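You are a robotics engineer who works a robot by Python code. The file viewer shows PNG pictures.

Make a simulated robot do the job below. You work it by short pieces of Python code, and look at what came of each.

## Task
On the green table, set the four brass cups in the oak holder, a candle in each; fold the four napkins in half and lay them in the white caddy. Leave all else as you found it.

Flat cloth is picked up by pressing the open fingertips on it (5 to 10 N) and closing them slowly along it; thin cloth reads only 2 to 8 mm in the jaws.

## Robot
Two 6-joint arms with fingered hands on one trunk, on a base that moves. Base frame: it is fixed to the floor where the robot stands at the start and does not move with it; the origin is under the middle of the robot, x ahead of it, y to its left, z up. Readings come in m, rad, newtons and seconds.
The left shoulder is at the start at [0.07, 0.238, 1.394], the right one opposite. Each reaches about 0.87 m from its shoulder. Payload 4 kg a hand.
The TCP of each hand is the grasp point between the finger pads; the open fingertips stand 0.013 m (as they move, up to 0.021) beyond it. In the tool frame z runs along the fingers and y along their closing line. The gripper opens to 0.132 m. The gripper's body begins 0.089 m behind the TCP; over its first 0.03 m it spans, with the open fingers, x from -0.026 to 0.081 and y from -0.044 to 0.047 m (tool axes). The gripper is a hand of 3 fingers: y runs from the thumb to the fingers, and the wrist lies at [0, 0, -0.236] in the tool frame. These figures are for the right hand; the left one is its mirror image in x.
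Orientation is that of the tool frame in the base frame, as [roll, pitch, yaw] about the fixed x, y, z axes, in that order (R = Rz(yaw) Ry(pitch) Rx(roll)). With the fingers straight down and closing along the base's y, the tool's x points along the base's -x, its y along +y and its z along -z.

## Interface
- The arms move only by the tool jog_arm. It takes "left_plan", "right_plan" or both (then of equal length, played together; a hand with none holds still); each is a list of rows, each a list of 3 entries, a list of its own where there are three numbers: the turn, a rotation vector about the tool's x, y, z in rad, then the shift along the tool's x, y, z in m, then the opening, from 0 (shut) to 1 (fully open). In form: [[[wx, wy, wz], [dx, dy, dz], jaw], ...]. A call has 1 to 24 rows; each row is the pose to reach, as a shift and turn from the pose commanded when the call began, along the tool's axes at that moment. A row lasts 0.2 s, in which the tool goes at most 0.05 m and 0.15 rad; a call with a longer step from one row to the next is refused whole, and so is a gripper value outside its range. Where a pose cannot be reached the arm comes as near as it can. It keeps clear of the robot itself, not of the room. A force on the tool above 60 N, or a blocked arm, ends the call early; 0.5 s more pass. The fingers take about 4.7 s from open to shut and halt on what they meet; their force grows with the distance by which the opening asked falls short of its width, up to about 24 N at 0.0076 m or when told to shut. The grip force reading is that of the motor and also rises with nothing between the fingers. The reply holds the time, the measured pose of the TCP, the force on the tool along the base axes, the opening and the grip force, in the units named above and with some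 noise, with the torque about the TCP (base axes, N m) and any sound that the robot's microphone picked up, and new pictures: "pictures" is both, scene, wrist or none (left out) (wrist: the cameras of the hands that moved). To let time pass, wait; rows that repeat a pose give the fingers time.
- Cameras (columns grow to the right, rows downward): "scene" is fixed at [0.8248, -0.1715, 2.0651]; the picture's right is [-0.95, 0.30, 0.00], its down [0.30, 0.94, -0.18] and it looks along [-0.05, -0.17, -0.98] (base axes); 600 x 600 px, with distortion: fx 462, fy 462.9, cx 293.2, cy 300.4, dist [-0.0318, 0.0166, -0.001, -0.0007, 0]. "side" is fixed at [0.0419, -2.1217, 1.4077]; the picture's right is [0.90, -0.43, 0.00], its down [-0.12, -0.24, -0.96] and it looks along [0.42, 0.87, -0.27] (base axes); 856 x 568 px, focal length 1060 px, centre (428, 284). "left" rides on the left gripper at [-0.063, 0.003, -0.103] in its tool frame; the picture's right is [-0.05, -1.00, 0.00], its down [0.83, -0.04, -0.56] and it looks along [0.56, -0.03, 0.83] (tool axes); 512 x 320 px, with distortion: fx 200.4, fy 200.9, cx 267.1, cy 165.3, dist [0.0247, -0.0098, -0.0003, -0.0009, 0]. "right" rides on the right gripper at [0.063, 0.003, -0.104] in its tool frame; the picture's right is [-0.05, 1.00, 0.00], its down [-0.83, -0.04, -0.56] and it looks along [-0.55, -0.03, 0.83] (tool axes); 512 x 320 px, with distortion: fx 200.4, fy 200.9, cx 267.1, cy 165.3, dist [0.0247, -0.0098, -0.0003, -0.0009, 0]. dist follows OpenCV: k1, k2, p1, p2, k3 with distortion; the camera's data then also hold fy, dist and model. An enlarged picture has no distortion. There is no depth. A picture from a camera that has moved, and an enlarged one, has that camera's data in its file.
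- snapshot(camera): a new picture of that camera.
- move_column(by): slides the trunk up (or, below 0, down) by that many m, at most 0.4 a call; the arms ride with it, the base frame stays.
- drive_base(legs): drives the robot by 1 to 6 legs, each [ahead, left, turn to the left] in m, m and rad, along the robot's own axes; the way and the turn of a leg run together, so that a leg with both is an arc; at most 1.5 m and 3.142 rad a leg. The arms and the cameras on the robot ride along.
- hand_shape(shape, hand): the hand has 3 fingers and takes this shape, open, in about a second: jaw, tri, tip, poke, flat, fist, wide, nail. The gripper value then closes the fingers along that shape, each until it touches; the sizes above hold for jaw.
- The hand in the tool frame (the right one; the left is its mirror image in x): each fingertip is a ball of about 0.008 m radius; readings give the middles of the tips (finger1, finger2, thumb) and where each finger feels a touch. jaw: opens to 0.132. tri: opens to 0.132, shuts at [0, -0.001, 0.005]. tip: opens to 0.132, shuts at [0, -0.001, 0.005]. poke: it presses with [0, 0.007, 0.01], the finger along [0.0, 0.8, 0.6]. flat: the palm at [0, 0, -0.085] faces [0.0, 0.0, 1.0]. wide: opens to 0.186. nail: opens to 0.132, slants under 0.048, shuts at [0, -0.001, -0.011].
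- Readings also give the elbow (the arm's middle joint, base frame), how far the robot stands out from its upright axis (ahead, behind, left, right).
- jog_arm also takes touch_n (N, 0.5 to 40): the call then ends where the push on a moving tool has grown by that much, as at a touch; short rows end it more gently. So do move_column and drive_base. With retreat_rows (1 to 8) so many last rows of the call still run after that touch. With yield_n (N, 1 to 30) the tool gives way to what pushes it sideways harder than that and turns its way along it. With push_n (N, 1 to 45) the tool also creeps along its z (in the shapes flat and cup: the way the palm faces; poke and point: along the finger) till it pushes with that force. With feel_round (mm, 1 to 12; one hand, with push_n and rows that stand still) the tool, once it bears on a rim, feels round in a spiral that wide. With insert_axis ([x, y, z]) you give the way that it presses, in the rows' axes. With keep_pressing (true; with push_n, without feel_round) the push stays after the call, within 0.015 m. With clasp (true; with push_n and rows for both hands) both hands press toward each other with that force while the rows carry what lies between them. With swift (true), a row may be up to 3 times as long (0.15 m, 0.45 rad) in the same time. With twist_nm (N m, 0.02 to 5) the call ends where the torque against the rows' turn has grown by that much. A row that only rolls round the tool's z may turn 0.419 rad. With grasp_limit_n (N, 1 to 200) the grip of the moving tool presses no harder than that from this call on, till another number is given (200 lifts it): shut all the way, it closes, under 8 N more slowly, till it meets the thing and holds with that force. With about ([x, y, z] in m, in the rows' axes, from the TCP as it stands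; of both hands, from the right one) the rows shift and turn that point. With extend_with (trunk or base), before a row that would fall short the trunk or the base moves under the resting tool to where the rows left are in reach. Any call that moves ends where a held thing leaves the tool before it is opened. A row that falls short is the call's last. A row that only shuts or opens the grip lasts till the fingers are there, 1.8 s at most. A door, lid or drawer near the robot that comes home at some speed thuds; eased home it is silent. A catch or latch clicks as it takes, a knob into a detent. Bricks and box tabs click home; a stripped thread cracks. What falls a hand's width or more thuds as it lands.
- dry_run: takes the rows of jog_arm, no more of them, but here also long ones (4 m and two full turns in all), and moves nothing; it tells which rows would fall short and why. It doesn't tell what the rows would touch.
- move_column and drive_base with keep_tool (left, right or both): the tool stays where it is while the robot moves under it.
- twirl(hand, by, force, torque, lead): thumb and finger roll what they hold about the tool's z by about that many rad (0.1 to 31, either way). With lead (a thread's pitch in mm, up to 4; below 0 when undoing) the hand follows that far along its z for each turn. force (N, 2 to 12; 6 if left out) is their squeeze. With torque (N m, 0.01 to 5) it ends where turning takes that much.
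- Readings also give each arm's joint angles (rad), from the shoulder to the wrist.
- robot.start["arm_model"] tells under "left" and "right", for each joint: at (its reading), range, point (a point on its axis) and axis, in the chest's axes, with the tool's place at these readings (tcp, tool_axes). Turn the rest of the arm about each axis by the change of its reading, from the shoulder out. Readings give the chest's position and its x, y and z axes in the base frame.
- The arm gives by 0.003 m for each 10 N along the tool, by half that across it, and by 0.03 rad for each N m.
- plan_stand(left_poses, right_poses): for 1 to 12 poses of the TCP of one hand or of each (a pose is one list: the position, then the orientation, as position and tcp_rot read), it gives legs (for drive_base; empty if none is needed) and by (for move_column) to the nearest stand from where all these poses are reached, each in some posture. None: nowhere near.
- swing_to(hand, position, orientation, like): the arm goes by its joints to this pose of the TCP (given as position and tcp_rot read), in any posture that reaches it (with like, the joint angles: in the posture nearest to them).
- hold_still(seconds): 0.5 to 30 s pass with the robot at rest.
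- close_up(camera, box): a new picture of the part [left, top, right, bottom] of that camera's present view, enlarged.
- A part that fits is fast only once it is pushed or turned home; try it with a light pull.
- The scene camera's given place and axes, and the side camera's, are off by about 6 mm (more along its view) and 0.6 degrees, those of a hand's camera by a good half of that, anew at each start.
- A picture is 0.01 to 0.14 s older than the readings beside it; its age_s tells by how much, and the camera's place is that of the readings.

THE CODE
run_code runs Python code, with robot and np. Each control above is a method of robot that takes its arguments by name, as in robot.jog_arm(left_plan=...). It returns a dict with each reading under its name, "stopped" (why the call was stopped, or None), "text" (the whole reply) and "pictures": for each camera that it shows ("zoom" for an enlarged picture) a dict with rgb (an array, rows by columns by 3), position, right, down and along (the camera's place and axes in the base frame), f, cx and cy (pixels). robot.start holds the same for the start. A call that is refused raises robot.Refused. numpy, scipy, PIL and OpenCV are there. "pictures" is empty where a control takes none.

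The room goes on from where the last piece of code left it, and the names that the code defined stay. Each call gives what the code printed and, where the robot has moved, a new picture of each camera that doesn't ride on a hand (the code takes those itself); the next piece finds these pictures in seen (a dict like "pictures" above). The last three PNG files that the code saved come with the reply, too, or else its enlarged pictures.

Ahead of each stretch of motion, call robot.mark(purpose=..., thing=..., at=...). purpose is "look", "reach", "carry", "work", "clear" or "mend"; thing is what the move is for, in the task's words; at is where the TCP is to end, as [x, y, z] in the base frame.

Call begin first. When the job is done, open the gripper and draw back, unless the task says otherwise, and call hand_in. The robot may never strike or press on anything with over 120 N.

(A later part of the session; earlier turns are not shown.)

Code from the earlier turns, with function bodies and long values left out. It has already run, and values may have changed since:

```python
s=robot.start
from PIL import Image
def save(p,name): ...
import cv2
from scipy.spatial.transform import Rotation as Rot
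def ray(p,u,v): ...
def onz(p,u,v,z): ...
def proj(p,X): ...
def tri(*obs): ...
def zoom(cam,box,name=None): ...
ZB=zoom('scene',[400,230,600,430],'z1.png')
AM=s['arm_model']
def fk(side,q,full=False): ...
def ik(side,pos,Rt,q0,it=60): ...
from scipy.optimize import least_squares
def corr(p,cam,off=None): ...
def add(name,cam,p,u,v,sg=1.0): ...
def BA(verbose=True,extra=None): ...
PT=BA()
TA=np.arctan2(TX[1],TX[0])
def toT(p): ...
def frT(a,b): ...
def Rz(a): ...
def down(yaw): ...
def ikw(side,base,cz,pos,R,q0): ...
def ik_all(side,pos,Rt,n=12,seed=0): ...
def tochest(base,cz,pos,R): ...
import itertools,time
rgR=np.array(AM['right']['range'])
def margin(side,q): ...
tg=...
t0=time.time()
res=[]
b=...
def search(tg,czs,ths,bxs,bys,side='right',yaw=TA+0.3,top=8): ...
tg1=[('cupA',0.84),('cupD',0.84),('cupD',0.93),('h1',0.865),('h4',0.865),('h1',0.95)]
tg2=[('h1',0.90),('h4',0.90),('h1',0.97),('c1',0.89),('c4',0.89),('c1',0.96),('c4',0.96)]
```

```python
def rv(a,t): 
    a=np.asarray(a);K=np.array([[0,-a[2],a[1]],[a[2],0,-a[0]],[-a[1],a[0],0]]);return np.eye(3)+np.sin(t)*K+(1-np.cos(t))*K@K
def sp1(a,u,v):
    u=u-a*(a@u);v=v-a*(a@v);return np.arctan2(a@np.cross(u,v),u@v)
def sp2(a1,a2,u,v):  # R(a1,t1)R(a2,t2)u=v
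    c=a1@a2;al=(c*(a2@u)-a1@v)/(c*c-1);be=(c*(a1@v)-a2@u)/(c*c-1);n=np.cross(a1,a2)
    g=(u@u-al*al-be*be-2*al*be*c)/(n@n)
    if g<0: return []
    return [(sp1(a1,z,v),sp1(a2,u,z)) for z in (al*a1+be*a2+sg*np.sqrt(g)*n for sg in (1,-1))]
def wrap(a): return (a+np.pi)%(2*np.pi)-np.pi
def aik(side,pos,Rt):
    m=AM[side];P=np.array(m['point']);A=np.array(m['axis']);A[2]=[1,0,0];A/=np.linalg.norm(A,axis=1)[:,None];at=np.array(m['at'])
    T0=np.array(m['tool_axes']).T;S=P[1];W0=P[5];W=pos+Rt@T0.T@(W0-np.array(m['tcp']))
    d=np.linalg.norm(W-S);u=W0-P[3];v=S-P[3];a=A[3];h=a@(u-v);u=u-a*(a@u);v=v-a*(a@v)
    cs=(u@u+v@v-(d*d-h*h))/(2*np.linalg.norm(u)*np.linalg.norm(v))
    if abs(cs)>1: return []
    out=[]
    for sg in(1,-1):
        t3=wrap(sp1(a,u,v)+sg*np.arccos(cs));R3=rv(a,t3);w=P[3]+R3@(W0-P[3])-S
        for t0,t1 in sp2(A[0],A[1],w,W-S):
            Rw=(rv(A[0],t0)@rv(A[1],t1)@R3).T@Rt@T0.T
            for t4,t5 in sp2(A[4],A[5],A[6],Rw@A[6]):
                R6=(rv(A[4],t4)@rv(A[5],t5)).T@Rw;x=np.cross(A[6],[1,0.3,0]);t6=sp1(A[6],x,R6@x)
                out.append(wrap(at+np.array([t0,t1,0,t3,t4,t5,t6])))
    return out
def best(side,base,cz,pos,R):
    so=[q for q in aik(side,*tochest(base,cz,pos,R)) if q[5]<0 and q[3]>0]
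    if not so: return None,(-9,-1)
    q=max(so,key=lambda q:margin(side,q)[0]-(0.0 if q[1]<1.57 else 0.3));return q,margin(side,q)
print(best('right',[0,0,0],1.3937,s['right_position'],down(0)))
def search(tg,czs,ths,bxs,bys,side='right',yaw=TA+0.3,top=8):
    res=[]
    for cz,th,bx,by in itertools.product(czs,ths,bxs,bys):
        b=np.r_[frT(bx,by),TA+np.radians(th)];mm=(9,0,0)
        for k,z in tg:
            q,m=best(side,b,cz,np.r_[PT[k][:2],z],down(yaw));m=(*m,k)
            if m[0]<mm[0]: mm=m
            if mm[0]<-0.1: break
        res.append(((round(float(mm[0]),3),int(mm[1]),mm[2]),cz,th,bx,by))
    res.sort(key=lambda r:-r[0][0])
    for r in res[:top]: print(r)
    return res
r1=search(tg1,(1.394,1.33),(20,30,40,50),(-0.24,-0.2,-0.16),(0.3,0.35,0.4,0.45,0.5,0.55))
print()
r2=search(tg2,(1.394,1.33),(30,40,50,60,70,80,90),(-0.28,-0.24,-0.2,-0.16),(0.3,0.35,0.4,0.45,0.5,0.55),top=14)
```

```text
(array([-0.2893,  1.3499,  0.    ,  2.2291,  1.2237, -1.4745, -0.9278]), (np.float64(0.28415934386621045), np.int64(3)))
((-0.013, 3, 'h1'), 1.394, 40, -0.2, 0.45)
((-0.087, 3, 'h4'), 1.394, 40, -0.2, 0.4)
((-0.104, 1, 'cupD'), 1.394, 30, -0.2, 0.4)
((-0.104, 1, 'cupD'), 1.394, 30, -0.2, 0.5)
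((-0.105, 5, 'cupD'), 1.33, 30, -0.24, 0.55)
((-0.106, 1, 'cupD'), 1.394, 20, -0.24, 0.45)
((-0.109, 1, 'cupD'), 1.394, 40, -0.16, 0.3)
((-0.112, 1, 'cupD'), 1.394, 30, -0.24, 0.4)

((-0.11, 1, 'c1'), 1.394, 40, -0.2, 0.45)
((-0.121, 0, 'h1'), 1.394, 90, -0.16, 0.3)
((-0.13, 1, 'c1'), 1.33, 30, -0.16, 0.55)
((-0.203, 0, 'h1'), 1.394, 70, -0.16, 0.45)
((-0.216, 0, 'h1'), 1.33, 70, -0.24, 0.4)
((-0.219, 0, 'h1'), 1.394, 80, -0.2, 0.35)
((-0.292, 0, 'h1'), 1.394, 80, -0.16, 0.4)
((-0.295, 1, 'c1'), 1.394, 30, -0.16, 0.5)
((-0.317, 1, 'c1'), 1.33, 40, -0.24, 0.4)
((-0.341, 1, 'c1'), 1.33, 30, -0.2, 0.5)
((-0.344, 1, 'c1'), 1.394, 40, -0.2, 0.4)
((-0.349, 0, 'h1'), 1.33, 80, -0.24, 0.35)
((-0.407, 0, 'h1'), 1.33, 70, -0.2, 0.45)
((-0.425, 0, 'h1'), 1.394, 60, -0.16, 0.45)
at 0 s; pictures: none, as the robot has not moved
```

```python
tg1=[('cupA',0.84),('cupA',0.91),('cupD',0.84),('cupD',0.91),('cupC',0.91),('h1',0.865),('h4',0.865),('h1',0.92),('h4',0.92)]
r1=search(tg1,(1.394,1.35),(20,25,30,35,40,45),(-0.2,-0.18,-0.16,-0.14),(0.35,0.38,0.41,0.44,0.47,0.5,0.53))
print()
tg1b=[t for t in tg1 if t[0]!='cupD']
r1=search(tg1b,(1.394,1.35),(10,15,20,25,30,35,40,45),(-0.2,-0.18,-0.16,-0.14),(0.32,0.35,0.38,0.41,0.44,0.47,0.5,0.53),top=16)
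for p in [(345,380),(330,300),(395,460),(372,214),(515,470),(150,280)]: print(p,onz(corr(ZB,'scene'),*p,0.28))
```

```text
((-0.104, 1, 'cupD'), 1.394, 25, -0.2, 0.47)
((-0.111, 0, 'cupA'), 1.394, 45, -0.18, 0.53)
((-0.112, 1, 'cupD'), 1.394, 25, -0.2, 0.53)
((-0.118, 1, 'cupD'), 1.394, 30, -0.2, 0.38)
((-0.132, 1, 'cupD'), 1.394, 30, -0.2, 0.35)
((-0.136, 1, 'cupD'), 1.394, 20, -0.2, 0.5)
((-0.137, 1, 'cupD'), 1.394, 25, -0.2, 0.44)
((-0.138, 1, 'cupD'), 1.394, 20, -0.18, 0.53)

((0.029, 5, 'cupC'), 1.35, 15, -0.14, 0.5)
((0.018, 3, 'h4'), 1.394, 20, -0.14, 0.5)
((-0.015, 5, 'cupC'), 1.35, 15, -0.14, 0.53)
((-0.024, 3, 'h4'), 1.394, 20, -0.14, 0.47)
((-0.049, 1, 'cupC'), 1.394, 25, -0.14, 0.38)
((-0.061, 1, 'cupC'), 1.35, 15, -0.14, 0.47)
((-0.104, 1, 'cupC'), 1.394, 10, -0.2, 0.41)
((-0.104, 1, 'cupC'), 1.35, 25, -0.18, 0.32)
((-0.107, 1, 'cupC'), 1.394, 10, -0.14, 0.47)
((-0.111, 1, 'cupC'), 1.394, 25, -0.16, 0.32)
((-0.111, 0, 'cupA'), 1.394, 45, -0.18, 0.53)
((-0.114, 1, 'cupC'), 1.35, 25, -0.16, 0.35)
((-0.116, 1, 'cupC'), 1.394, 15, -0.16, 0.41)
((-0.116, 1, 'cupC'), 1.35, 10, -0.16, 0.47)
((-0.118, 1, 'cupC'), 1.35, 15, -0.18, 0.41)
((-0.119, 1, 'cupC'), 1.394, 25, -0.14, 0.35)
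(345, 380) [-0.0134 -0.0077  0.28  ]
(330, 300) [-0.0351 -0.1109  0.28  ]
(395, 460) [-0.0351  0.1069  0.28  ]
(372, 214) [-0.1325 -0.2007  0.28  ]
(515, 470) [-0.177   0.1654  0.28  ]
(150, 280) [ 0.1809 -0.2077  0.28  ]
at 0 s; pictures: none, as the robot has not moved
```

```python
def wmap(cz,zs,side='right',yaw=0):
    ys=np.arange(0,-0.85,-0.05)*(1 if side=='right' else -1)
    print('cz',cz,zs);print('      '+' '.join('%4.2f'%abs(y) for y in ys))
    for x in np.arange(0.7,-0.01,-0.05):
        row=[]
        for y in ys:
            m=min((best(side,[0,0,0],cz,[x,y,z],down(yaw))[1] for z in zs),key=lambda m:m[0])
            row.append('  . ' if m[0]<0 else '%d:%02d'%(m[1],min(99,m[0]*100)))
        print('%4.2f  '%x+' '.join(row))
wmap(1.394,(0.84,0.93));wmap(1.394,(0.87,0.97));wmap(1.45,(0.87,0.97));wmap(1.33,(0.84,0.93))
```

```text
cz 1.394 (0.84, 0.93)
      0.00 0.05 0.10 0.15 0.20 0.25 0.30 0.35 0.40 0.45 0.50 0.55 0.60 0.65 0.70 0.75 0.80
0.70    .    .    .    .    .    .    .    .    .    .    .    .    .    .    .    .    . 
0.65    .    .    .    .    .    .    .    .    .    .    .    .    .    .    .    .    . 
0.60    .    .  3:06 3:18 3:23 3:23 3:21 3:13   .    .    .    .    .    .    .    .    . 
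0.55    .    .  1:08 1:19 5:19 5:19 5:20 5:23 5:27 3:27 3:07   .    .    .    .    .    . 
0.50    .    .  1:02 1:15 5:12 5:12 5:13 5:17 5:22 5:28 5:34 3:22   .    .    .    .    . 
0.45    .    .    .  1:09 5:08 5:07 5:09 5:15 5:22 5:29 5:36 5:42 3:27   .    .    .    . 
0.40    .    .    .  1:02 5:06 5:04 5:08 5:17 5:27 5:38 5:47 5:53 3:46 3:25   .    .    . 
0.35    .    .    .    .  5:07 5:04 5:11 5:24 5:41 5:58 5:68 3:72 3:59 3:42 3:15   .    . 
0.30    .    .    .    .  5:11 5:07 5:17 3:31 3:39   .    .    .    .    .  3:33   .    . 
0.25    .    .    .    .  1:06 3:13 3:15 3:20   .    .    .    .    .    .    .  3:12   . 
0.20    .    .    .    .    .  3:03 3:05   .    .    .    .    .    .    .    .    .    . 
0.15    .    .    .    .    .    .    .    .    .    .    .    .    .    .    .    .    . 
0.10    .    .    .    .    .    .    .    .    .    .    .    .    .    .    .    .    . 
0.05    .    .    .    .    .    .    .    .    .    .    .    .    .    .    .    .    . 
-0.00    .    .    .    .    .    .    .    .    .    .    .    .    .    .    .    .    . 
cz 1.394 (0.87, 0.97)
      0.00 0.05 0.10 0.15 0.20 0.25 0.30 0.35 0.40 0.45 0.50 0.55 0.60 0.65 0.70 0.75 0.80
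0.70    .    .    .    .    .    .    .    .    .    .    .    .    .    .    .    .    . 
0.65    .    .    .    .    .    .    .    .    .    .    .    .    .    .    .    .    . 
0.60    .  1:03 1:12 5:21 5:19 5:18 5:19 5:22 3:17   .    .    .    .    .    .    .    . 
0.55    .    .  1:06 5:10 5:08 5:07 5:09 5:12 5:16 5:22 3:24   .    .    .    .    .    . 
0.50    .    .    .  5:04 5:01 5:00 5:02 5:06 5:12 5:18 5:25 5:31 3:08   .    .    .    . 
0.45    .    .    .  5:01   .    .    .  5:04 5:13 5:21 5:29 5:35 3:38 3:10   .    .    . 
0.40    .    .    .    .    .    .    .  5:07 5:21 5:34 5:45 5:52 5:54 3:36   .    .    . 
0.35    .    .    .    .    .    .  5:00 5:18 5:41 3:53   .    .    .  3:51 3:28   .    . 
0.30    .    .    .    .    .    .  5:08 3:22   .    .    .    .    .    .    .  3:09   . 
0.25    .    .    .    .    .    .  3:04   .    .    .    .    .    .    .    .    .    . 
0.20    .    .    .    .    .    .    .    .    .    .    .    .    .    .    .    .    . 
0.15    .    .    .    .    .    .    .    .    .    .    .    .    .    .    .    .    . 
0.10    .    .    .    .    .    .    .    .    .    .    .    .    .    .    .    .    . 
0.05    .    .    .    .    .    .    .    .    .    .    .    .    .    .    .    .    . 
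-0.00    .    .    .    .    .    .    .    .    .    .    .    .    .    .    .    .    . 
cz 1.45 (0.87, 0.97)
      0.00 0.05 0.10 0.15 0.20 0.25 0.30 0.35 0.40 0.45 0.50 0.55 0.60 0.65 0.70 0.75 0.80
0.70    .    .    .    .    .    .    .    .    .    .    .    .    .    .    .    .    . 
0.65    .    .    .    .    .    .    .    .    .    .    .    .    .    .    .    .    . 
0.60    .    .    .    .  3:06 3:08 3:03   .    .    .    .    .    .    .    .    .    . 
0.55    .  1:00 1:09 1:20 5:24 5:24 5:25 5:28 3:28 3:14   .    .    .    .    .    .    . 
0.50    .    .  1:03 1:15 5:17 5:16 5:18 5:21 5:26 5:32 3:30 3:06   .    .    .    .    . 
0.45    .    .    .  1:10 5:12 5:12 5:14 5:19 5:26 5:33 5:39 3:37 3:14   .    .    .    . 
0.40    .    .    .  1:03 5:11 5:09 5:13 5:21 5:30 5:40 5:48 3:54 3:38 3:11   .    .    . 
0.35    .    .    .    .  5:12 5:10 5:15 5:27 5:42 5:56 5:69 3:66 3:52 3:33   .    .    . 
0.30    .    .    .    .  1:15 5:13 5:21 3:35 3:43 0:51   .    .    .  3:46 3:21   .    . 
0.25    .    .    .    .  1:09 3:17 3:19 3:24   .    .    .    .    .    .    .    .    . 
0.20    .    .    .    .  1:02 3:08 3:10 3:15   .    .    .    .    .    .    .    .    . 
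0.15    .    .    .    .    .  3:01 3:03   .    .    .    .    .    .    .    .    .    . 
0.10    .    .    .    .    .    .    .    .    .    .    .    .    .    .    .    .    . 
0.05    .    .    .    .    .    .    .    .    .    .    .    .    .    .    .    .    . 
-0.00    .    .    .    .    .    .    .    .    .    .    .    .    .    .    .    .    . 
cz 1.33 (0.84, 0.93)
      0.00 0.05 0.10 0.15 0.20 0.25 0.30 0.35 0.40 0.45 0.50 0.55 0.60 0.65 0.70 0.75 0.80
0.70    .    .    .    .    .    .    .    .    .    .    .    .    .    .    .    .    . 
0.65    .    .    .    .  3:04 3:06 3:00   .    .    .    .    .    .    .    .    .    . 
0.60    .  1:02 1:11 5:14 5:12 5:12 5:13 5:16 5:20 3:17   .    .    .    .    .    .    . 
0.55    .    .  1:05 5:04 5:01 5:01 5:02 5:06 5:10 5:16 5:22 3:15   .    .    .    .    . 
0.50    .    .    .    .    .    .    .  5:00 5:06 5:13 5:19 5:25 3:25   .    .    .    . 
0.45    .    .    .    .    .    .    .    .  5:08 5:17 5:25 5:31 5:35 3:26   .    .    . 
0.40    .    .    .    .    .    .    .  5:02 5:18 5:33 5:45 5:53 5:54 3:45 3:20   .    . 
0.35    .    .    .    .    .    .    .  5:15 3:39   .    .    .    .    .  3:39   .    . 
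0.30    .    .    .    .    .    .  5:04 3:17   .    .    .    .    .    .    .  3:25   . 
0.25    .    .    .    .    .    .    .    .    .    .    .    .    .    .    .    .    . 
0.20    .    .    .    .    .    .    .    .    .    .    .    .    .    .    .    .    . 
0.15    .    .    .    .    .    .    .    .    .    .    .    .    .    .    .    .    . 
0.10    .    .    .    .    .    .    .    .    .    .    .    .    .    .    .    .    . 
0.05    .    .    .    .    .    .    .    .    .    .    .    .    .    .    .    .    . 
-0.00    .    .    .    .    .    .    .    .    .    .    .    .    .    .    .    .    .
at 0 s; pictures: none, as the robot has not moved
```

```python
GX=np.arange(0.1,0.701,0.01);GY=np.arange(0,0.801,0.01)
_mc={}
def mmap(h):  # h = chest z - tcp z
    h=round(h,2)
    if h not in _mc:
        M=np.zeros((len(GX),len(GY)))
        for i,x in enumerate(GX):
            for j,y in enumerate(GY):
                q,m=best('right',[0,0,0],1.4,[x,-y,1.4-h],down(0))
                if q is None: M[i,j]=-1
                else:
                    mm=np.minimum(q-rgR[:,0],rgR[:,1]-q);mm[2]=9;mm[6]=9;mm[3]=min(mm[3],(q[3]-0.35)*0.7)
                    M[i,j]=min(mm.min(),(1.35-q[1]))
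        _mc[h]=M
    return _mc[h]
t0=time.time()
for h in (0.55,0.48,0.53,0.58,0.51,0.46): mmap(h)
print(time.time()-t0)
from scipy.ndimage import map_coordinates
G=np.array([(bx,by,np.radians(th)) for bx in np.arange(-0.42,-0.139,0.02) for by in np.arange(0.3,0.9,0.03) for th in range(0,61,5)])
def feas(pt,hs,G=G,side='right'):
    d=np.array(pt)-G[:,:2];c,sn=np.cos(G[:,2]),np.sin(G[:,2]);x=d[:,0]*c+d[:,1]*sn;y=-d[:,0]*sn+d[:,1]*c
    if side=='right': y=-y
    return np.min([map_coordinates(mmap(h),[(x-0.1)/0.01,y/0.01],order=1,cval=-1) for h in hs],0)
# base clear of the table's leg
d=np.array([0.05,0.07])-G[:,:2];legy=-d[:,0]*np.sin(G[:,2])+d[:,1]*np.cos(G[:,2]);okb=legy<-0.31
TT={k:toT(PT[k]) for k in PT}
F={k:(feas(TT[k],(0.55,0.48))>0.11)&okb for k in('cupA','cupB','cupC','cupD')}
F.update({k:(feas(TT[k],(0.53,0.48))>0.11)&okb for k in('h1','h2','h3','h4')})
for k in F: print(k,F[k].sum())
for a in('cupA','cupB','cupC','cupD'):
    print(a,[ (F[a]&F[h]).sum() for h in('h1','h2','h3','h4')])
for h in('h1','h2','h3','h4'): print(h,np.c_[G[F[h],:2],np.degrees(G[F[h],2])].round(2).tolist())
```

```text
-0.14, 0.45, 25.0], [-0.14, 0.45, 30.0], [-0.14, 0.45, 35.0], [-0.14, 0.45, 40.0], [-0.14, 0.48, 20.0], [-0.14, 0.48, 25.0], [-0.14, 0.48, 30.0], [-0.14, 0.48, 35.0], [-0.14, 0.48, 40.0], [-0.14, 0.51, 20.0], [-0.14, 0.51, 25.0], [-0.14, 0.51, 30.0], [-0.14, 0.51, 35.0], [-0.14, 0.54, 25.0], [-0.14, 0.54, 30.0], [-0.14, 0.54, 35.0], [-0.14, 0.57, 30.0], [-0.14, 0.57, 35.0]]
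h3 [[-0.24, 0.3, 60.0], [-0.24, 0.33, 60.0], [-0.22, 0.3, 50.0], [-0.22, 0.3, 55.0], [-0.22, 0.3, 60.0], [-0.22, 0.33, 50.0], [-0.22, 0.33, 55.0], [-0.22, 0.33, 60.0], [-0.22, 0.36, 50.0], [-0.22, 0.36, 55.0], [-0.22, 0.36, 60.0], [-0.22, 0.39, 50.0], [-0.22, 0.39, 55.0], [-0.22, 0.42, 50.0], [-0.22, 0.42, 55.0], [-0.22, 0.45, 55.0], [-0.2, 0.3, 40.0], [-0.2, 0.3, 45.0], [-0.2, 0.3, 50.0], [-0.2, 0.3, 55.0], [-0.2, 0.3, 60.0], [-0.2, 0.33, 40.0], [-0.2, 0.33, 45.0], [-0.2, 0.33, 50.0], [-0.2, 0.33, 55.0], [-0.2, 0.36, 40.0], [-0.2, 0.36, 45.0], [-0.2, 0.36, 50.0], [-0.2, 0.36, 55.0], [-0.2, 0.39, 40.0], [-0.2, 0.39, 45.0], [-0.2, 0.39, 50.0], [-0.2, 0.39, 55.0], [-0.2, 0.42, 40.0], [-0.2, 0.42, 45.0], [-0.2, 0.42, 50.0], [-0.2, 0.45, 40.0], [-0.2, 0.45, 45.0], [-0.2, 0.45, 50.0], [-0.2, 0.48, 45.0], [-0.2, 0.48, 50.0], [-0.2, 0.51, 50.0], [-0.18, 0.3, 35.0], [-0.18, 0.3, 40.0], [-0.18, 0.3, 45.0], [-0.18, 0.3, 50.0], [-0.18, 0.3, 55.0], [-0.18, 0.33, 35.0], [-0.18, 0.33, 40.0], [-0.18, 0.33, 45.0], [-0.18, 0.33, 50.0], [-0.18, 0.33, 55.0], [-0.18, 0.36, 35.0], [-0.18, 0.36, 40.0], [-0.18, 0.36, 45.0], [-0.18, 0.36, 50.0], [-0.18, 0.36, 55.0], [-0.18, 0.39, 30.0], [-0.18, 0.39, 35.0], [-0.18, 0.39, 40.0], [-0.18, 0.39, 45.0], [-0.18, 0.39, 50.0], [-0.18, 0.42, 30.0], [-0.18, 0.42, 35.0], [-0.18, 0.42, 40.0], [-0.18, 0.42, 45.0], [-0.18, 0.42, 50.0], [-0.18, 0.45, 30.0], [-0.18, 0.45, 35.0], [-0.18, 0.45, 40.0], [-0.18, 0.45, 45.0], [-0.18, 0.45, 50.0], [-0.18, 0.48, 35.0], [-0.18, 0.48, 40.0], [-0.18, 0.48, 45.0], [-0.18, 0.51, 35.0], [-0.18, 0.51, 40.0], [-0.18, 0.51, 45.0], [-0.18, 0.54, 40.0], [-0.18, 0.54, 45.0], [-0.16, 0.3, 40.0], [-0.16, 0.3, 45.0], [-0.16, 0.33, 30.0], [-0.16, 0.33, 35.0], [-0.16, 0.33, 40.0], [-0.16, 0.33, 45.0], [-0.16, 0.33, 50.0], [-0.16, 0.33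, 55.0], [-0.16, 0.36, 25.0], [-0.16, 0.36, 30.0], [-0.16, 0.36, 35.0], [-0.16, 0.36, 40.0], [-0.16, 0.36, 45.0], [-0.16, 0.36, 50.0], [-0.16, 0.39, 25.0], [-0.16, 0.39, 30.0], [-0.16, 0.39, 35.0], [-0.16, 0.39, 40.0], [-0.16, 0.39, 45.0], [-0.16, 0.39, 50.0], [-0.16, 0.42, 25.0], [-0.16, 0.42, 30.0], [-0.16, 0.42, 35.0], [-0.16, 0.42, 40.0], [-0.16, 0.42, 45.0], [-0.16, 0.45, 25.0], [-0.16, 0.45, 30.0], [-0.16, 0.45, 35.0], [-0.16, 0.45, 40.0], [-0.16, 0.45, 45.0], [-0.16, 0.48, 25.0], [-0.16, 0.48, 30.0], [-0.16, 0.48, 35.0], [-0.16, 0.48, 40.0], [-0.16, 0.48, 45.0], [-0.16, 0.51, 30.0], [-0.16, 0.51, 35.0], [-0.16, 0.51, 40.0], [-0.16, 0.51, 45.0], [-0.16, 0.54, 30.0], [-0.16, 0.54, 35.0], [-0.16, 0.54, 40.0], [-0.16, 0.54, 45.0], [-0.16, 0.57, 35.0], [-0.16, 0.57, 40.0], [-0.16, 0.6, 40.0], [-0.16, 0.6, 45.0], [-0.14, 0.33, 25.0], [-0.14, 0.33, 30.0], [-0.14, 0.33, 35.0], [-0.14, 0.33, 40.0], [-0.14, 0.33, 45.0], [-0.14, 0.33, 50.0], [-0.14, 0.36, 20.0], [-0.14, 0.36, 25.0], [-0.14, 0.36, 30.0], [-0.14, 0.36, 35.0], [-0.14, 0.36, 40.0], [-0.14, 0.36, 45.0], [-0.14, 0.36, 50.0], [-0.14, 0.39, 20.0], [-0.14, 0.39, 25.0], [-0.14, 0.39, 30.0], [-0.14, 0.39, 35.0], [-0.14, 0.39, 40.0], [-0.14, 0.39, 45.0], [-0.14, 0.42, 20.0], [-0.14, 0.42, 25.0], [-0.14, 0.42, 30.0], [-0.14, 0.42, 35.0], [-0.14, 0.42, 40.0], [-0.14, 0.42, 45.0], [-0.14, 0.45, 20.0], [-0.14, 0.45, 25.0], [-0.14, 0.45, 30.0], [-0.14, 0.45, 35.0], [-0.14, 0.45, 40.0], [-0.14, 0.45, 45.0], [-0.14, 0.48, 20.0], [-0.14, 0.48, 25.0], [-0.14, 0.48, 30.0], [-0.14, 0.48, 35.0], [-0.14, 0.48, 40.0], [-0.14, 0.51, 20.0], [-0.14, 0.51, 25.0], [-0.14, 0.51, 30.0], [-0.14, 0.51, 35.0], [-0.14, 0.51, 40.0], [-0.14, 0.54, 20.0], [-0.14, 0.54, 25.0], [-0.14, 0.54, 30.0], [-0.14, 0.54, 35.0], [-0.14, 0.54, 40.0], [-0.14, 0.57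, 25.0], [-0.14, 0.57, 30.0], [-0.14, 0.57, 35.0], [-0.14, 0.57, 40.0], [-0.14, 0.6, 30.0], [-0.14, 0.6, 35.0], [-0.14, 0.6, 40.0], [-0.14, 0.63, 35.0], [-0.14, 0.63, 40.0]]
h4 [[-0.22, 0.3, 60.0], [-0.22, 0.33, 60.0], [-0.22, 0.36, 60.0], [-0.22, 0.39, 55.0], [-0.22, 0.39, 60.0], [-0.22, 0.42, 55.0], [-0.22, 0.42, 60.0], [-0.22, 0.45, 60.0], [-0.2, 0.3, 50.0], [-0.2, 0.3, 55.0], [-0.2, 0.3, 60.0], [-0.2, 0.33, 50.0], [-0.2, 0.33, 55.0], [-0.2, 0.33, 60.0], [-0.2, 0.36, 50.0], [-0.2, 0.36, 55.0], [-0.2, 0.36, 60.0], [-0.2, 0.39, 45.0], [-0.2, 0.39, 50.0], [-0.2, 0.39, 55.0], [-0.2, 0.39, 60.0], [-0.2, 0.42, 45.0], [-0.2, 0.42, 50.0], [-0.2, 0.42, 55.0], [-0.2, 0.42, 60.0], [-0.2, 0.45, 45.0], [-0.2, 0.45, 50.0], [-0.2, 0.45, 55.0], [-0.2, 0.48, 45.0], [-0.2, 0.48, 50.0], [-0.2, 0.48, 55.0], [-0.2, 0.51, 50.0], [-0.2, 0.51, 55.0], [-0.2, 0.54, 55.0], [-0.18, 0.3, 45.0], [-0.18, 0.3, 50.0], [-0.18, 0.3, 55.0], [-0.18, 0.3, 60.0], [-0.18, 0.33, 45.0], [-0.18, 0.33, 50.0], [-0.18, 0.33, 55.0], [-0.18, 0.33, 60.0], [-0.18, 0.36, 40.0], [-0.18, 0.36, 45.0], [-0.18, 0.36, 50.0], [-0.18, 0.36, 55.0], [-0.18, 0.36, 60.0], [-0.18, 0.39, 40.0], [-0.18, 0.39, 45.0], [-0.18, 0.39, 50.0], [-0.18, 0.39, 55.0], [-0.18, 0.39, 60.0], [-0.18, 0.42, 40.0], [-0.18, 0.42, 45.0], [-0.18, 0.42, 50.0], [-0.18, 0.42, 55.0], [-0.18, 0.45, 40.0], [-0.18, 0.45, 45.0], [-0.18, 0.45, 50.0], [-0.18, 0.45, 55.0], [-0.18, 0.48, 40.0], [-0.18, 0.48, 45.0], [-0.18, 0.48, 50.0], [-0.18, 0.51, 40.0], [-0.18, 0.51, 45.0], [-0.18, 0.51, 50.0], [-0.18, 0.54, 40.0], [-0.18, 0.54, 45.0], [-0.18, 0.54, 50.0], [-0.18, 0.57, 40.0], [-0.18, 0.57, 45.0], [-0.18, 0.57, 50.0], [-0.18, 0.6, 50.0], [-0.16, 0.3, 40.0], [-0.16, 0.3, 45.0], [-0.16, 0.33, 35.0], [-0.16, 0.33, 40.0], [-0.16, 0.33, 45.0], [-0.16, 0.33, 50.0], [-0.16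, 0.33, 55.0], [-0.16, 0.33, 60.0], [-0.16, 0.36, 35.0], [-0.16, 0.36, 40.0], [-0.16, 0.36, 45.0], [-0.16, 0.36, 50.0], [-0.16, 0.36, 55.0], [-0.16, 0.36, 60.0], [-0.16, 0.39, 35.0], [-0.16, 0.39, 40.0], [-0.16, 0.39, 45.0], [-0.16, 0.39, 50.0], [-0.16, 0.39, 55.0], [-0.16, 0.42, 30.0], [-0.16, 0.42, 35.0], [-0.16, 0.42, 40.0], [-0.16, 0.42, 45.0], [-0.16, 0.42, 50.0], [-0.16, 0.42, 55.0], [-0.16, 0.45, 30.0], [-0.16, 0.45, 35.0], [-0.16, 0.45, 40.0], [-0.16, 0.45, 45.0], [-0.16, 0.45, 50.0], [-0.16, 0.48, 30.0], [-0.16, 0.48, 35.0], [-0.16, 0.48, 40.0], [-0.16, 0.48, 45.0], [-0.16, 0.48, 50.0], [-0.16, 0.51, 30.0], [-0.16, 0.51, 35.0], [-0.16, 0.51, 40.0], [-0.16, 0.51, 45.0], [-0.16, 0.51, 50.0], [-0.16, 0.54, 30.0], [-0.16, 0.54, 35.0], [-0.16, 0.54, 40.0], [-0.16, 0.54, 45.0], [-0.16, 0.57, 35.0], [-0.16, 0.57, 40.0], [-0.16, 0.57, 45.0], [-0.16, 0.6, 35.0], [-0.16, 0.6, 40.0], [-0.16, 0.6, 45.0], [-0.16, 0.63, 40.0], [-0.16, 0.63, 45.0], [-0.14, 0.33, 30.0], [-0.14, 0.33, 35.0], [-0.14, 0.33, 40.0], [-0.14, 0.33, 45.0], [-0.14, 0.33, 50.0], [-0.14, 0.36, 30.0], [-0.14, 0.36, 35.0], [-0.14, 0.36, 40.0], [-0.14, 0.36, 45.0], [-0.14, 0.36, 50.0], [-0.14, 0.36, 55.0], [-0.14, 0.39, 30.0], [-0.14, 0.39, 35.0], [-0.14, 0.39, 40.0], [-0.14, 0.39, 45.0], [-0.14, 0.39, 50.0], [-0.14, 0.39, 55.0], [-0.14, 0.42, 25.0], [-0.14, 0.42, 30.0], [-0.14, 0.42, 35.0], [-0.14, 0.42, 40.0], [-0.14, 0.42, 45.0], [-0.14, 0.42, 50.0], [-0.14, 0.45, 25.0], [-0.14, 0.45, 30.0], [-0.14, 0.45, 35.0], [-0.14, 0.45, 40.0], [-0.14, 0.45, 45.0], [-0.14, 0.45, 50.0], [-0.14, 0.48, 25.0], [-0.14, 0.48, 30.0], [-0.14, 0.48, 35.0], [-0.14, 0.48, 40.0], [-0.14, 0.48, 45.0], [-0.14, 0.48, 50.0], [-0.14, 0.51, 25.0], [-0.14, 0.51, 30.0], [-0.14, 0.51, 35.0], [-0.14, 0.51, 40.0], [-0.14, 0.51, 45.0], [-0.14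, 0.54, 25.0], [-0.14, 0.54, 30.0], [-0.14, 0.54, 35.0], [-0.14, 0.54, 40.0], [-0.14, 0.54, 45.0], [-0.14, 0.57, 25.0], [-0.14, 0.57, 30.0], [-0.14, 0.57, 35.0], [-0.14, 0.57, 40.0], [-0.14, 0.57, 45.0], [-0.14, 0.6, 25.0], [-0.14, 0.6, 30.0], [-0.14, 0.6, 35.0], [-0.14, 0.6, 40.0], [-0.14, 0.6, 45.0], [-0.14, 0.63, 30.0], [-0.14, 0.63, 35.0], [-0.14, 0.63, 40.0], [-0.14, 0.66, 35.0], [-0.14, 0.66, 40.0]]
at 0 s; pictures: none, as the robot has not moved
```

```python
Mg={k:np.where(okb,feas(TT[k],(0.55,0.48) if k[0]=='c' else (0.53,0.48)),-1) for k in F}
def show(keys,n=5,Mg=Mg):
    m=np.min([Mg[k] for k in keys],0);o=np.argsort(-m)[:n]
    print(keys,[(round(G[i,0],2),round(G[i,1],2),round(np.degrees(G[i,2])),round(m[i],2)) for i in o.tolist()].__repr__().replace('np.float64',''))
for ks in (['cupD','h4'],['cupC','h4'],['cupC','h3'],['cupB','cupC','h2','h3','h4'],['cupB','cupC','h1','h2','h3','h4'],['cupA','h1'],['cupA','cupB','h1','h2'],['cupA','cupB','h1'],['cupA','cupB','cupC','h1','h2','h3','h4'],['cupD','cupC']): show(ks)
```

```text
['cupD', 'h4'] [((-0.16), (0.6), 45, (0.19)), ((-0.14), (0.66), 35, (0.18)), ((-0.14), (0.63), 40, (0.17)), ((-0.14), (0.6), 40, (0.17)), ((-0.2), (0.3), 55, (0.17))]
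['cupC', 'h4'] [((-0.18), (0.42), 50, (0.34)), ((-0.2), (0.33), 60, (0.32)), ((-0.18), (0.45), 50, (0.31)), ((-0.18), (0.39), 55, (0.31)), ((-0.18), (0.45), 45, (0.31))]
['cupC', 'h3'] [((-0.18), (0.45), 45, (0.31)), ((-0.16), (0.51), 40, (0.3)), ((-0.16), (0.54), 40, (0.28)), ((-0.14), (0.54), 35, (0.27)), ((-0.18), (0.48), 40, (0.27))]
['cupB', 'cupC', 'h2', 'h3', 'h4'] [((-0.14), (0.54), 35, (0.25)), ((-0.16), (0.51), 35, (0.24)), ((-0.14), (0.51), 35, (0.23)), ((-0.18), (0.48), 40, (0.23)), ((-0.14), (0.54), 30, (0.21))]
['cupB', 'cupC', 'h1', 'h2', 'h3', 'h4'] [((-0.18), (0.45), 40, (0.18)), ((-0.14), (0.51), 35, (0.17)), ((-0.16), (0.48), 35, (0.16)), ((-0.14), (0.48), 35, (0.15)), ((-0.2), (0.42), 45, (0.14))]
['cupA', 'h1'] [((-0.14), (0.36), 20, (0.38)), ((-0.16), (0.33), 25, (0.33)), ((-0.14), (0.36), 15, (0.29)), ((-0.14), (0.39), 20, (0.28)), ((-0.16), (0.33), 20, (0.28))]
['cupA', 'cupB', 'h1', 'h2'] [((-0.18), (0.3), 30, (0.22)), ((-0.16), (0.36), 25, (0.18)), ((-0.16), (0.33), 25, (0.17)), ((-0.16), (0.39), 20, (0.17)), ((-0.14), (0.42), 20, (0.16))]
['cupA', 'cupB', 'h1'] [((-0.2), (0.3), 30, (0.23)), ((-0.18), (0.3), 30, (0.22)), ((-0.18), (0.33), 25, (0.2)), ((-0.18), (0.36), 25, (0.2)), ((-0.16), (0.39), 20, (0.19))]
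['cupA', 'cupB', 'cupC', 'h1', 'h2', 'h3', 'h4'] [((-0.14), (0.48), 20, (-0.21)), ((-0.14), (0.45), 20, (-0.28)), ((-0.14), (0.36), 25, (-0.59)), ((-0.16), (0.33), 30, (-0.89)), ((-0.14), (0.33), 25, (-0.89))]
['cupD', 'cupC'] [((-0.26), (0.9), 15, (0.37)), ((-0.32), (0.87), 20, (0.36)), ((-0.38), (0.78), 30, (0.36)), ((-0.3), (0.87), 20, (0.35)), ((-0.28), (0.9), 15, (0.35))]
at 0 s; pictures: none, as the robot has not moved
```

```python
ST=dict(s)
LOG=[]
def upd(r,show=True):
    for k,v in r.items():
        if k not in('pictures',): ST[k]=v
    LOG.append({k:v for k,v in r.items() if k!='pictures'})
    return r
def pose(side): return np.array(ST[side+'_position']),Rot.from_euler('xyz',ST[side+'_tcp_rot']).as_matrix()
def base(): return np.array(ST['robot x, y, heading'])
def baseT(): b=base(); return np.r_[toT(b),np.degrees(b[2]-TA)]
def leg_to(bx,by,th):
    b=base();D=Rz(-b[2])[:2,:2]@(frT(bx,by)-b[:2]);t=wrap(TA+np.radians(th)-b[2])
    v=Rz(-t/2)[:2,:2]@D/np.sinc(t/2/np.pi)
    return [float(v[0]),float(v[1]),float(t)]
def drive(bx,by,th,**kw):
    r=upd(robot.drive_base(legs=[leg_to(bx,by,th)],**kw));print('drive',r['stopped'],baseT(),'t',r['time_s']);return r
Mg['cupD']=feas(TT['cupD'],(0.55,0.48));show(['cupD','cupC','h4','h3'])
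print(leg_to(-0.17,0.55,43))
robot.mark(purpose='reach',thing='brass cup',at=[*map(float,PT['cupD'][:2]),0.84])
r=drive(-0.17,0.55,43);print(r['text'])
```

```text
['cupD', 'cupC', 'h4', 'h3'] [((-0.2), (0.3), 55, (0.16)), ((-0.2), (0.33), 55, (0.15)), ((-0.2), (0.3), 60, (0.14)), ((-0.18), (0.33), 55, (0.14)), ((-0.2), (0.39), 50, (0.14))]
[-0.02714437545631988, -0.7279620157090977, 0.9769439475956618]
drive None [-0.171   0.5516 42.774 ] t 4.2
time_s: 4.2
left_position: [0.4123, -0.0447, 0.921]
left_tcp_rot: [3.14, -0.002, -2.168]
left_wrist_force: [0.0, 0.2, 0.4]
left_moment: [-0.02, 0.0, 0.02]
left_gripper_width: 0.1319
left_gripper_force: 0.0
left_shape: jaw
left_fingertips: [[-0.0121, 0.0736, 0.0044], [0.0114, 0.0736, 0.0052], [0.0004, -0.0748, 0.0046]]
left_joint angles: [0.422, 0.002, 0.0, 1.384, 0.002, -1.806, 1.571]
left_elbow: [0.235, -0.306, 1.114]
right_position: [0.8156, -0.5591, 1.0424]
right_tcp_rot: [-3.142, -0.003, -2.168]
right_wrist_force: [0.1, 0.0, -0.1]
right_moment: [0.0, 0.01, 0.0]
right_gripper_width: 0.1319
right_gripper_force: 0.0
right_shape: jaw
right_fingertips: [[0.0121, 0.0736, 0.0044], [-0.0116, 0.0737, 0.004], [0.0002, -0.0745, 0.004]]
right_joint angles: [-0.316, 1.412, 0.0, 2.239, 1.251, -1.421, -0.904]
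right_elbow: [0.808, -0.873, 1.337]
trunk travel left (down, up): [-0.84, 0.1]
robot x, y, heading: [0.3043, -0.6277, 0.974]
stands out: [0.63, 0.25, 0.32, 0.63]
chest position: [0.3051, -0.6267, 1.3937]
chest axes: [[0.5626, 0.8267, -0.0024], [-0.8268, 0.5626, 0.0], [0.0013, 0.002, 1.0]]
cut short: leg 1
at 4 s; pictures: scene, side
```

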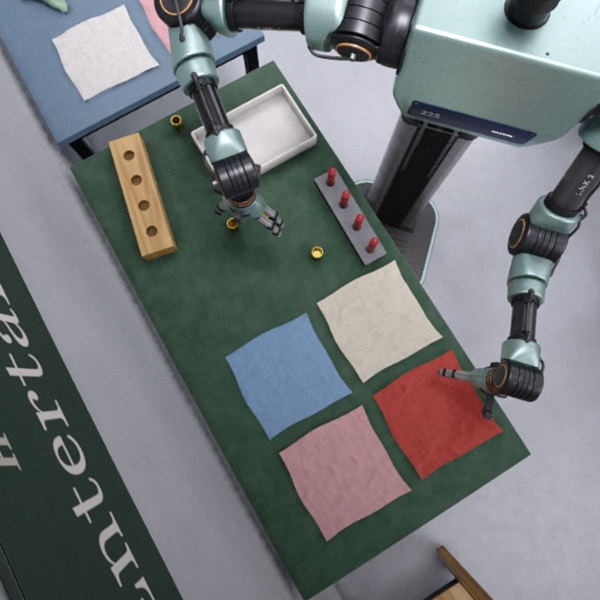

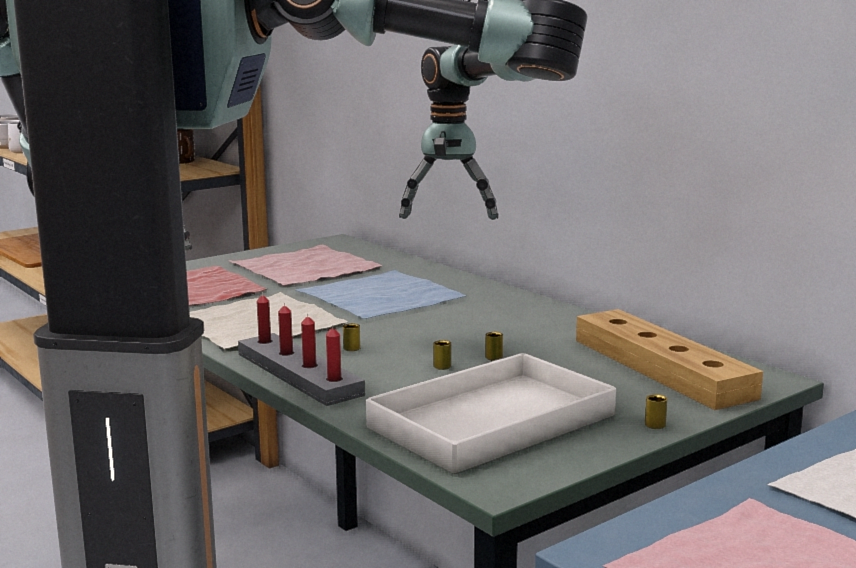

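```python
def snap(cam,name=None):
    p=robot.snapshot(camera=cam)['pictures'][cam]
    if name: save(p,name)
    return p
def tipsW(side):
    p,R=pose(side);return p+np.array(ST[side+'_fingertips'])@R.T
def zoomat(cam,X,half,name=None,ref=None):
    p=ref if ref is not None else snap(cam)
    u,v=proj(corr(p,cam),np.array(X))[0];H,W=p['rgb'].shape[:2];hx=half*W/H if W>H else half
    u=min(max(u,hx),W-hx);v=min(max(v,half),H-half)
    return zoom(cam,[int(u-hx),int(v-half),int(u+hx),int(v+half)],name)
R1=snap('right');Image.fromarray(R1['rgb']).resize((1024,640),Image.LANCZOS).save('r.png')
ZS1=zoomat('side',pose('right')[0],48,'z1.png');ZH1=zoomat('scene',pose('right')[0],50,'z2.png')
T1=tipsW('right');print(proj(corr(ZS1,'side'),T1),proj(corr(ZH1,'scene'),T1))
for k in ('cupA','cupB','cupC','cupD','h1','h2','h3','h4','c1','c2','c3','c4'): print(k,2*proj(corr(R1,'right'),PT[k]))
```

```text
[[170.3648 301.4929]
 [184.4995 283.3581]
 [692.0558 306.5104]] [[495.3707 329.1382]
 [477.9359 384.8554]
 [124.9812 254.6704]]
cupA [[1069.1512  851.0245]]
cupB [[398.2327 107.8966]]
cupC [[511.4292 -10.4261]]
cupD [[772.9729 106.6439]]
h1 [[-178.2437  -24.314 ]]
h2 [[-96.1698  59.4755]]
h3 [[ 41.1171 163.0757]]
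h4 [[159.1952 248.1701]]
c1 [[627.3093 106.5742]]
c2 [[ 994.4587 -299.3377]]
c3 [[1109.5658 -171.3111]]
c4 [[1160.73    -22.3749]]
at 4 s; pictures: r.png, z1.png, z2.png
```

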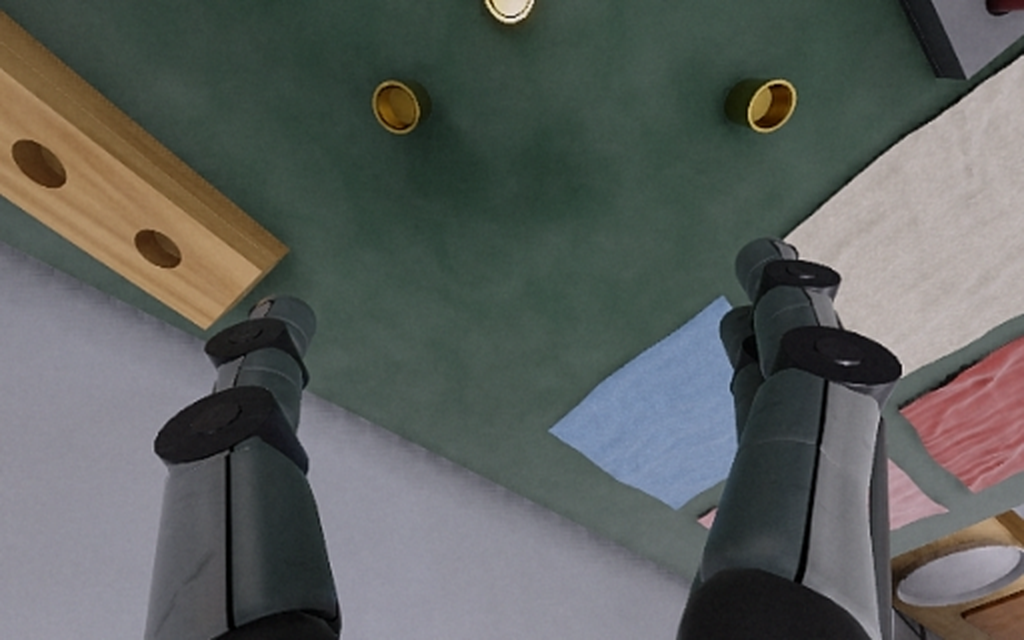

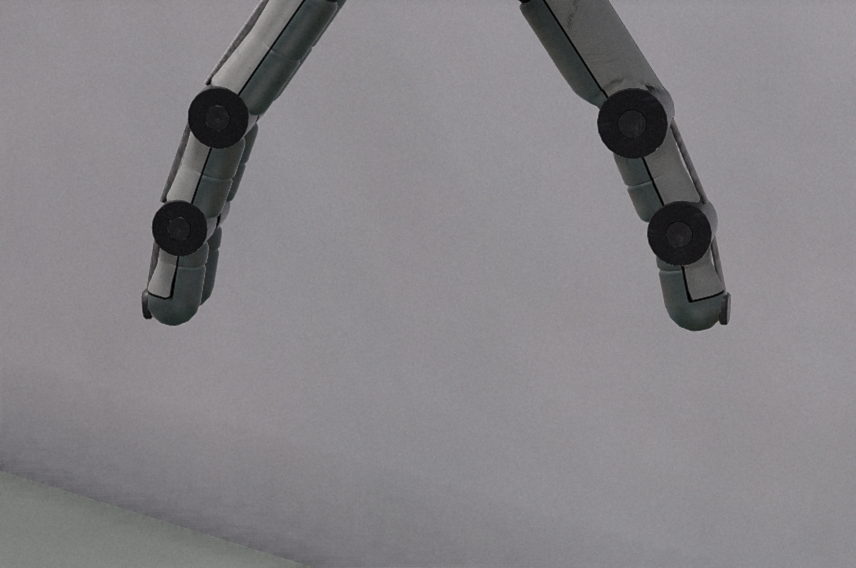

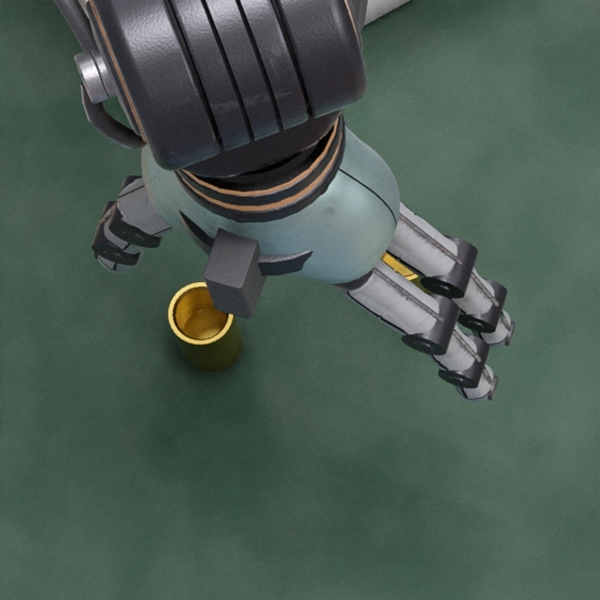

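```python
from scipy.ndimage import gaussian_filter
def circ(c,r,n=72,a0=0,a1=2*np.pi):
    a=np.linspace(a0,a1,n,endpoint=False);return np.array(c)+r*np.c_[np.cos(a),np.sin(a),0*a]
def fitcircle(p,cam,c,r,sign,rng=0.003,fixr=False,chan=None,mask=None,it=3):
    # sign=+1: brighter inside the edge; returns centre at c's height, radius, edge points
    pc=corr(p,cam);im=p['rgb'].astype(float)
    g=im@np.array([.5,.5,0]) if chan is None else chan(im)
    c=np.array(c,float)
    sc=np.linalg.norm(proj(pc,c+0.001*pc['right'])-proj(pc,c));g=gaussian_filter(np.log(g+15),max(0.7,0.12*sc))
    a=np.linspace(0,2*np.pi,90,endpoint=False);U=np.c_[np.cos(a),np.sin(a),0*a]
    for k in range(it):
        ts=np.linspace(-rng,rng,61)*(1 if k==0 else 0.5)
        X=c+U[:,None,:]*(r+ts)[None,:,None];uv=proj(pc,X.reshape(-1,3))
        val=map_coordinates(g,[uv[:,1],uv[:,0]],order=1,mode='nearest').reshape(len(a),-1)
        d=-sign*np.gradient(val,axis=1) if sign else np.abs(np.gradient(val,axis=1))
        j=d.argmax(1);w=np.clip(d.max(1),0,None);w=np.minimum(w/np.percentile(w,70),1)
        if mask is not None: w=w*mask(a)
        E=X[np.arange(len(a)),j]
        f=lambda x:w*(np.linalg.norm(E[:,:2]-x[:2],axis=1)-(r if fixr else x[2]))*1000
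        so=least_squares(f,np.r_[c[:2],r],loss='cauchy',f_scale=0.2,x_scale=0.001)
        c[:2]=so.x[:2]
        if not fixr: r=so.x[2]
    return c,r,np.median(np.abs(so.fun))
def draw(p,cam,curves,pts_=(),crop=None,size=300):
    pc=corr(p,cam);im=p['rgb']
    if crop is not None:
        u,v=proj(pc,crop[0])[0];h=np.linalg.norm(proj(pc,np.array(crop[0])+crop[1]*pc['right'])[0]-[u,v]);k=size/(2*h);M=np.array([[k,0,size/2-k*u],[0,k,size/2-k*v]]);im=cv2.warpAffine(im,M,(size,size),flags=cv2.INTER_CUBIC)
    else: M=np.array([[1.,0,0],[0,1,0]]);im=im.copy()
    for cu in curves:
        for q in proj(pc,cu)@M[:,:2].T+M[:,2]: cv2.circle(im,(int(round(q[0])),int(round(q[1]))),0,(0,255,255),1)
    for X in pts_:
        q=proj(pc,X)[0]@M[:,:2].T+M[:,2];cv2.drawMarker(im,(int(round(q[0])),int(round(q[1]))),(255,0,255),cv2.MARKER_CROSS,9)
    return im
def sheet(ims,name,cols=4):
    while len(ims)%cols: ims=ims+[np.zeros_like(ims[0])]
    save(np.vstack([np.hstack(ims[i:i+cols]) for i in range(0,len(ims),cols)]),name)
SC=snap('scene');SD=snap('side')
ZZ={};ims=[]
for cam,ref,ks,half in (('scene',SC,['h1','h2','h3','h4','cupA','cupB','cupD'],40),('side',SD,['h1','h2','h3','h4','cupA','cupB','cupC','cupD'],40),('right',R1,['h3','h4','cupB','cupD'],30)):
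    for k in ks:
        p=zoomat(cam,PT[k],half,ref=ref);hole=k[0]=='h'
        c,r_,e=fitcircle(p,cam,PT[k],0.015 if hole else 0.0145,-1 if hole else 1,rng=0.003 if cam!='side' else 0.005)
        ZZ[cam,k]=(p,c,r_,e);print(cam,k,c,c-PT[k],round(r_*2000,2),round(e,2))
        ims.append(draw(p,cam,[circ(c,r_)],crop=(c,0.03),size=240))
sheet(ims,'a.png',5)
```

```text
scene h1 [ 1.0869 -0.929   0.8497] [0.0012 0.0001 0.    ] 32.0 0.06
scene h2 [ 1.0849 -0.8489  0.8496] [0.0013 0.0006 0.    ] 32.14 0.05
scene h3 [ 1.0829 -0.769   0.8492] [ 0.0011 -0.0005  0.    ] 32.1 0.06
scene h4 [ 1.0809 -0.6888  0.8492] [ 0.001 -0.     0.   ] 32.14 0.05
scene cupA [ 0.9297 -0.9962  0.846 ] [ 0.0005 -0.      0.    ] 30.37 0.04
scene cupB [ 0.8613 -0.6439  0.8452] [ 0.0008 -0.0005  0.    ] 30.31 0.04
scene cupD [ 0.6626 -0.4928  0.8448] [0.0004 0.0004 0.    ] 30.36 0.04
side h1 [ 1.0855 -0.929   0.8497] [-0.0002  0.      0.    ] 31.95 0.08
side h2 [ 1.0834 -0.8491  0.8496] [-0.0002  0.0004  0.    ] 31.89 0.08
side h3 [ 1.0817 -0.7686  0.8492] [-0.0001 -0.0001  0.    ] 31.84 0.09
side h4 [ 1.0793 -0.689   0.8492] [-0.0006 -0.0002  0.    ] 31.89 0.1
side cupA [ 0.9278 -0.999   0.846 ] [-0.0015 -0.0029  0.    ] 28.23 0.16
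side cupB [ 0.8587 -0.6463  0.8452] [-0.0018 -0.0029  0.    ] 28.57 0.2
side cupC [ 0.7615 -0.647   0.8448] [-0.0016 -0.0025  0.    ] 28.74 0.18
side cupD [ 0.6596 -0.4962  0.8448] [-0.0026 -0.003   0.    ] 28.75 0.31
right h3 [ 1.0838 -0.7691  0.8492] [ 0.002  -0.0005  0.    ] 32.26 0.05
right h4 [ 1.0816 -0.6889  0.8492] [ 0.0017 -0.0001  0.    ] 32.26 0.08
right cupB [ 0.8617 -0.6443  0.8452] [ 0.0012 -0.0009  0.    ] 30.05 0.04
right cupD [ 0.6629 -0.4938  0.8448] [ 0.0007 -0.0006  0.    ] 30.06 0.03
at 4 s; pictures: a.png
```

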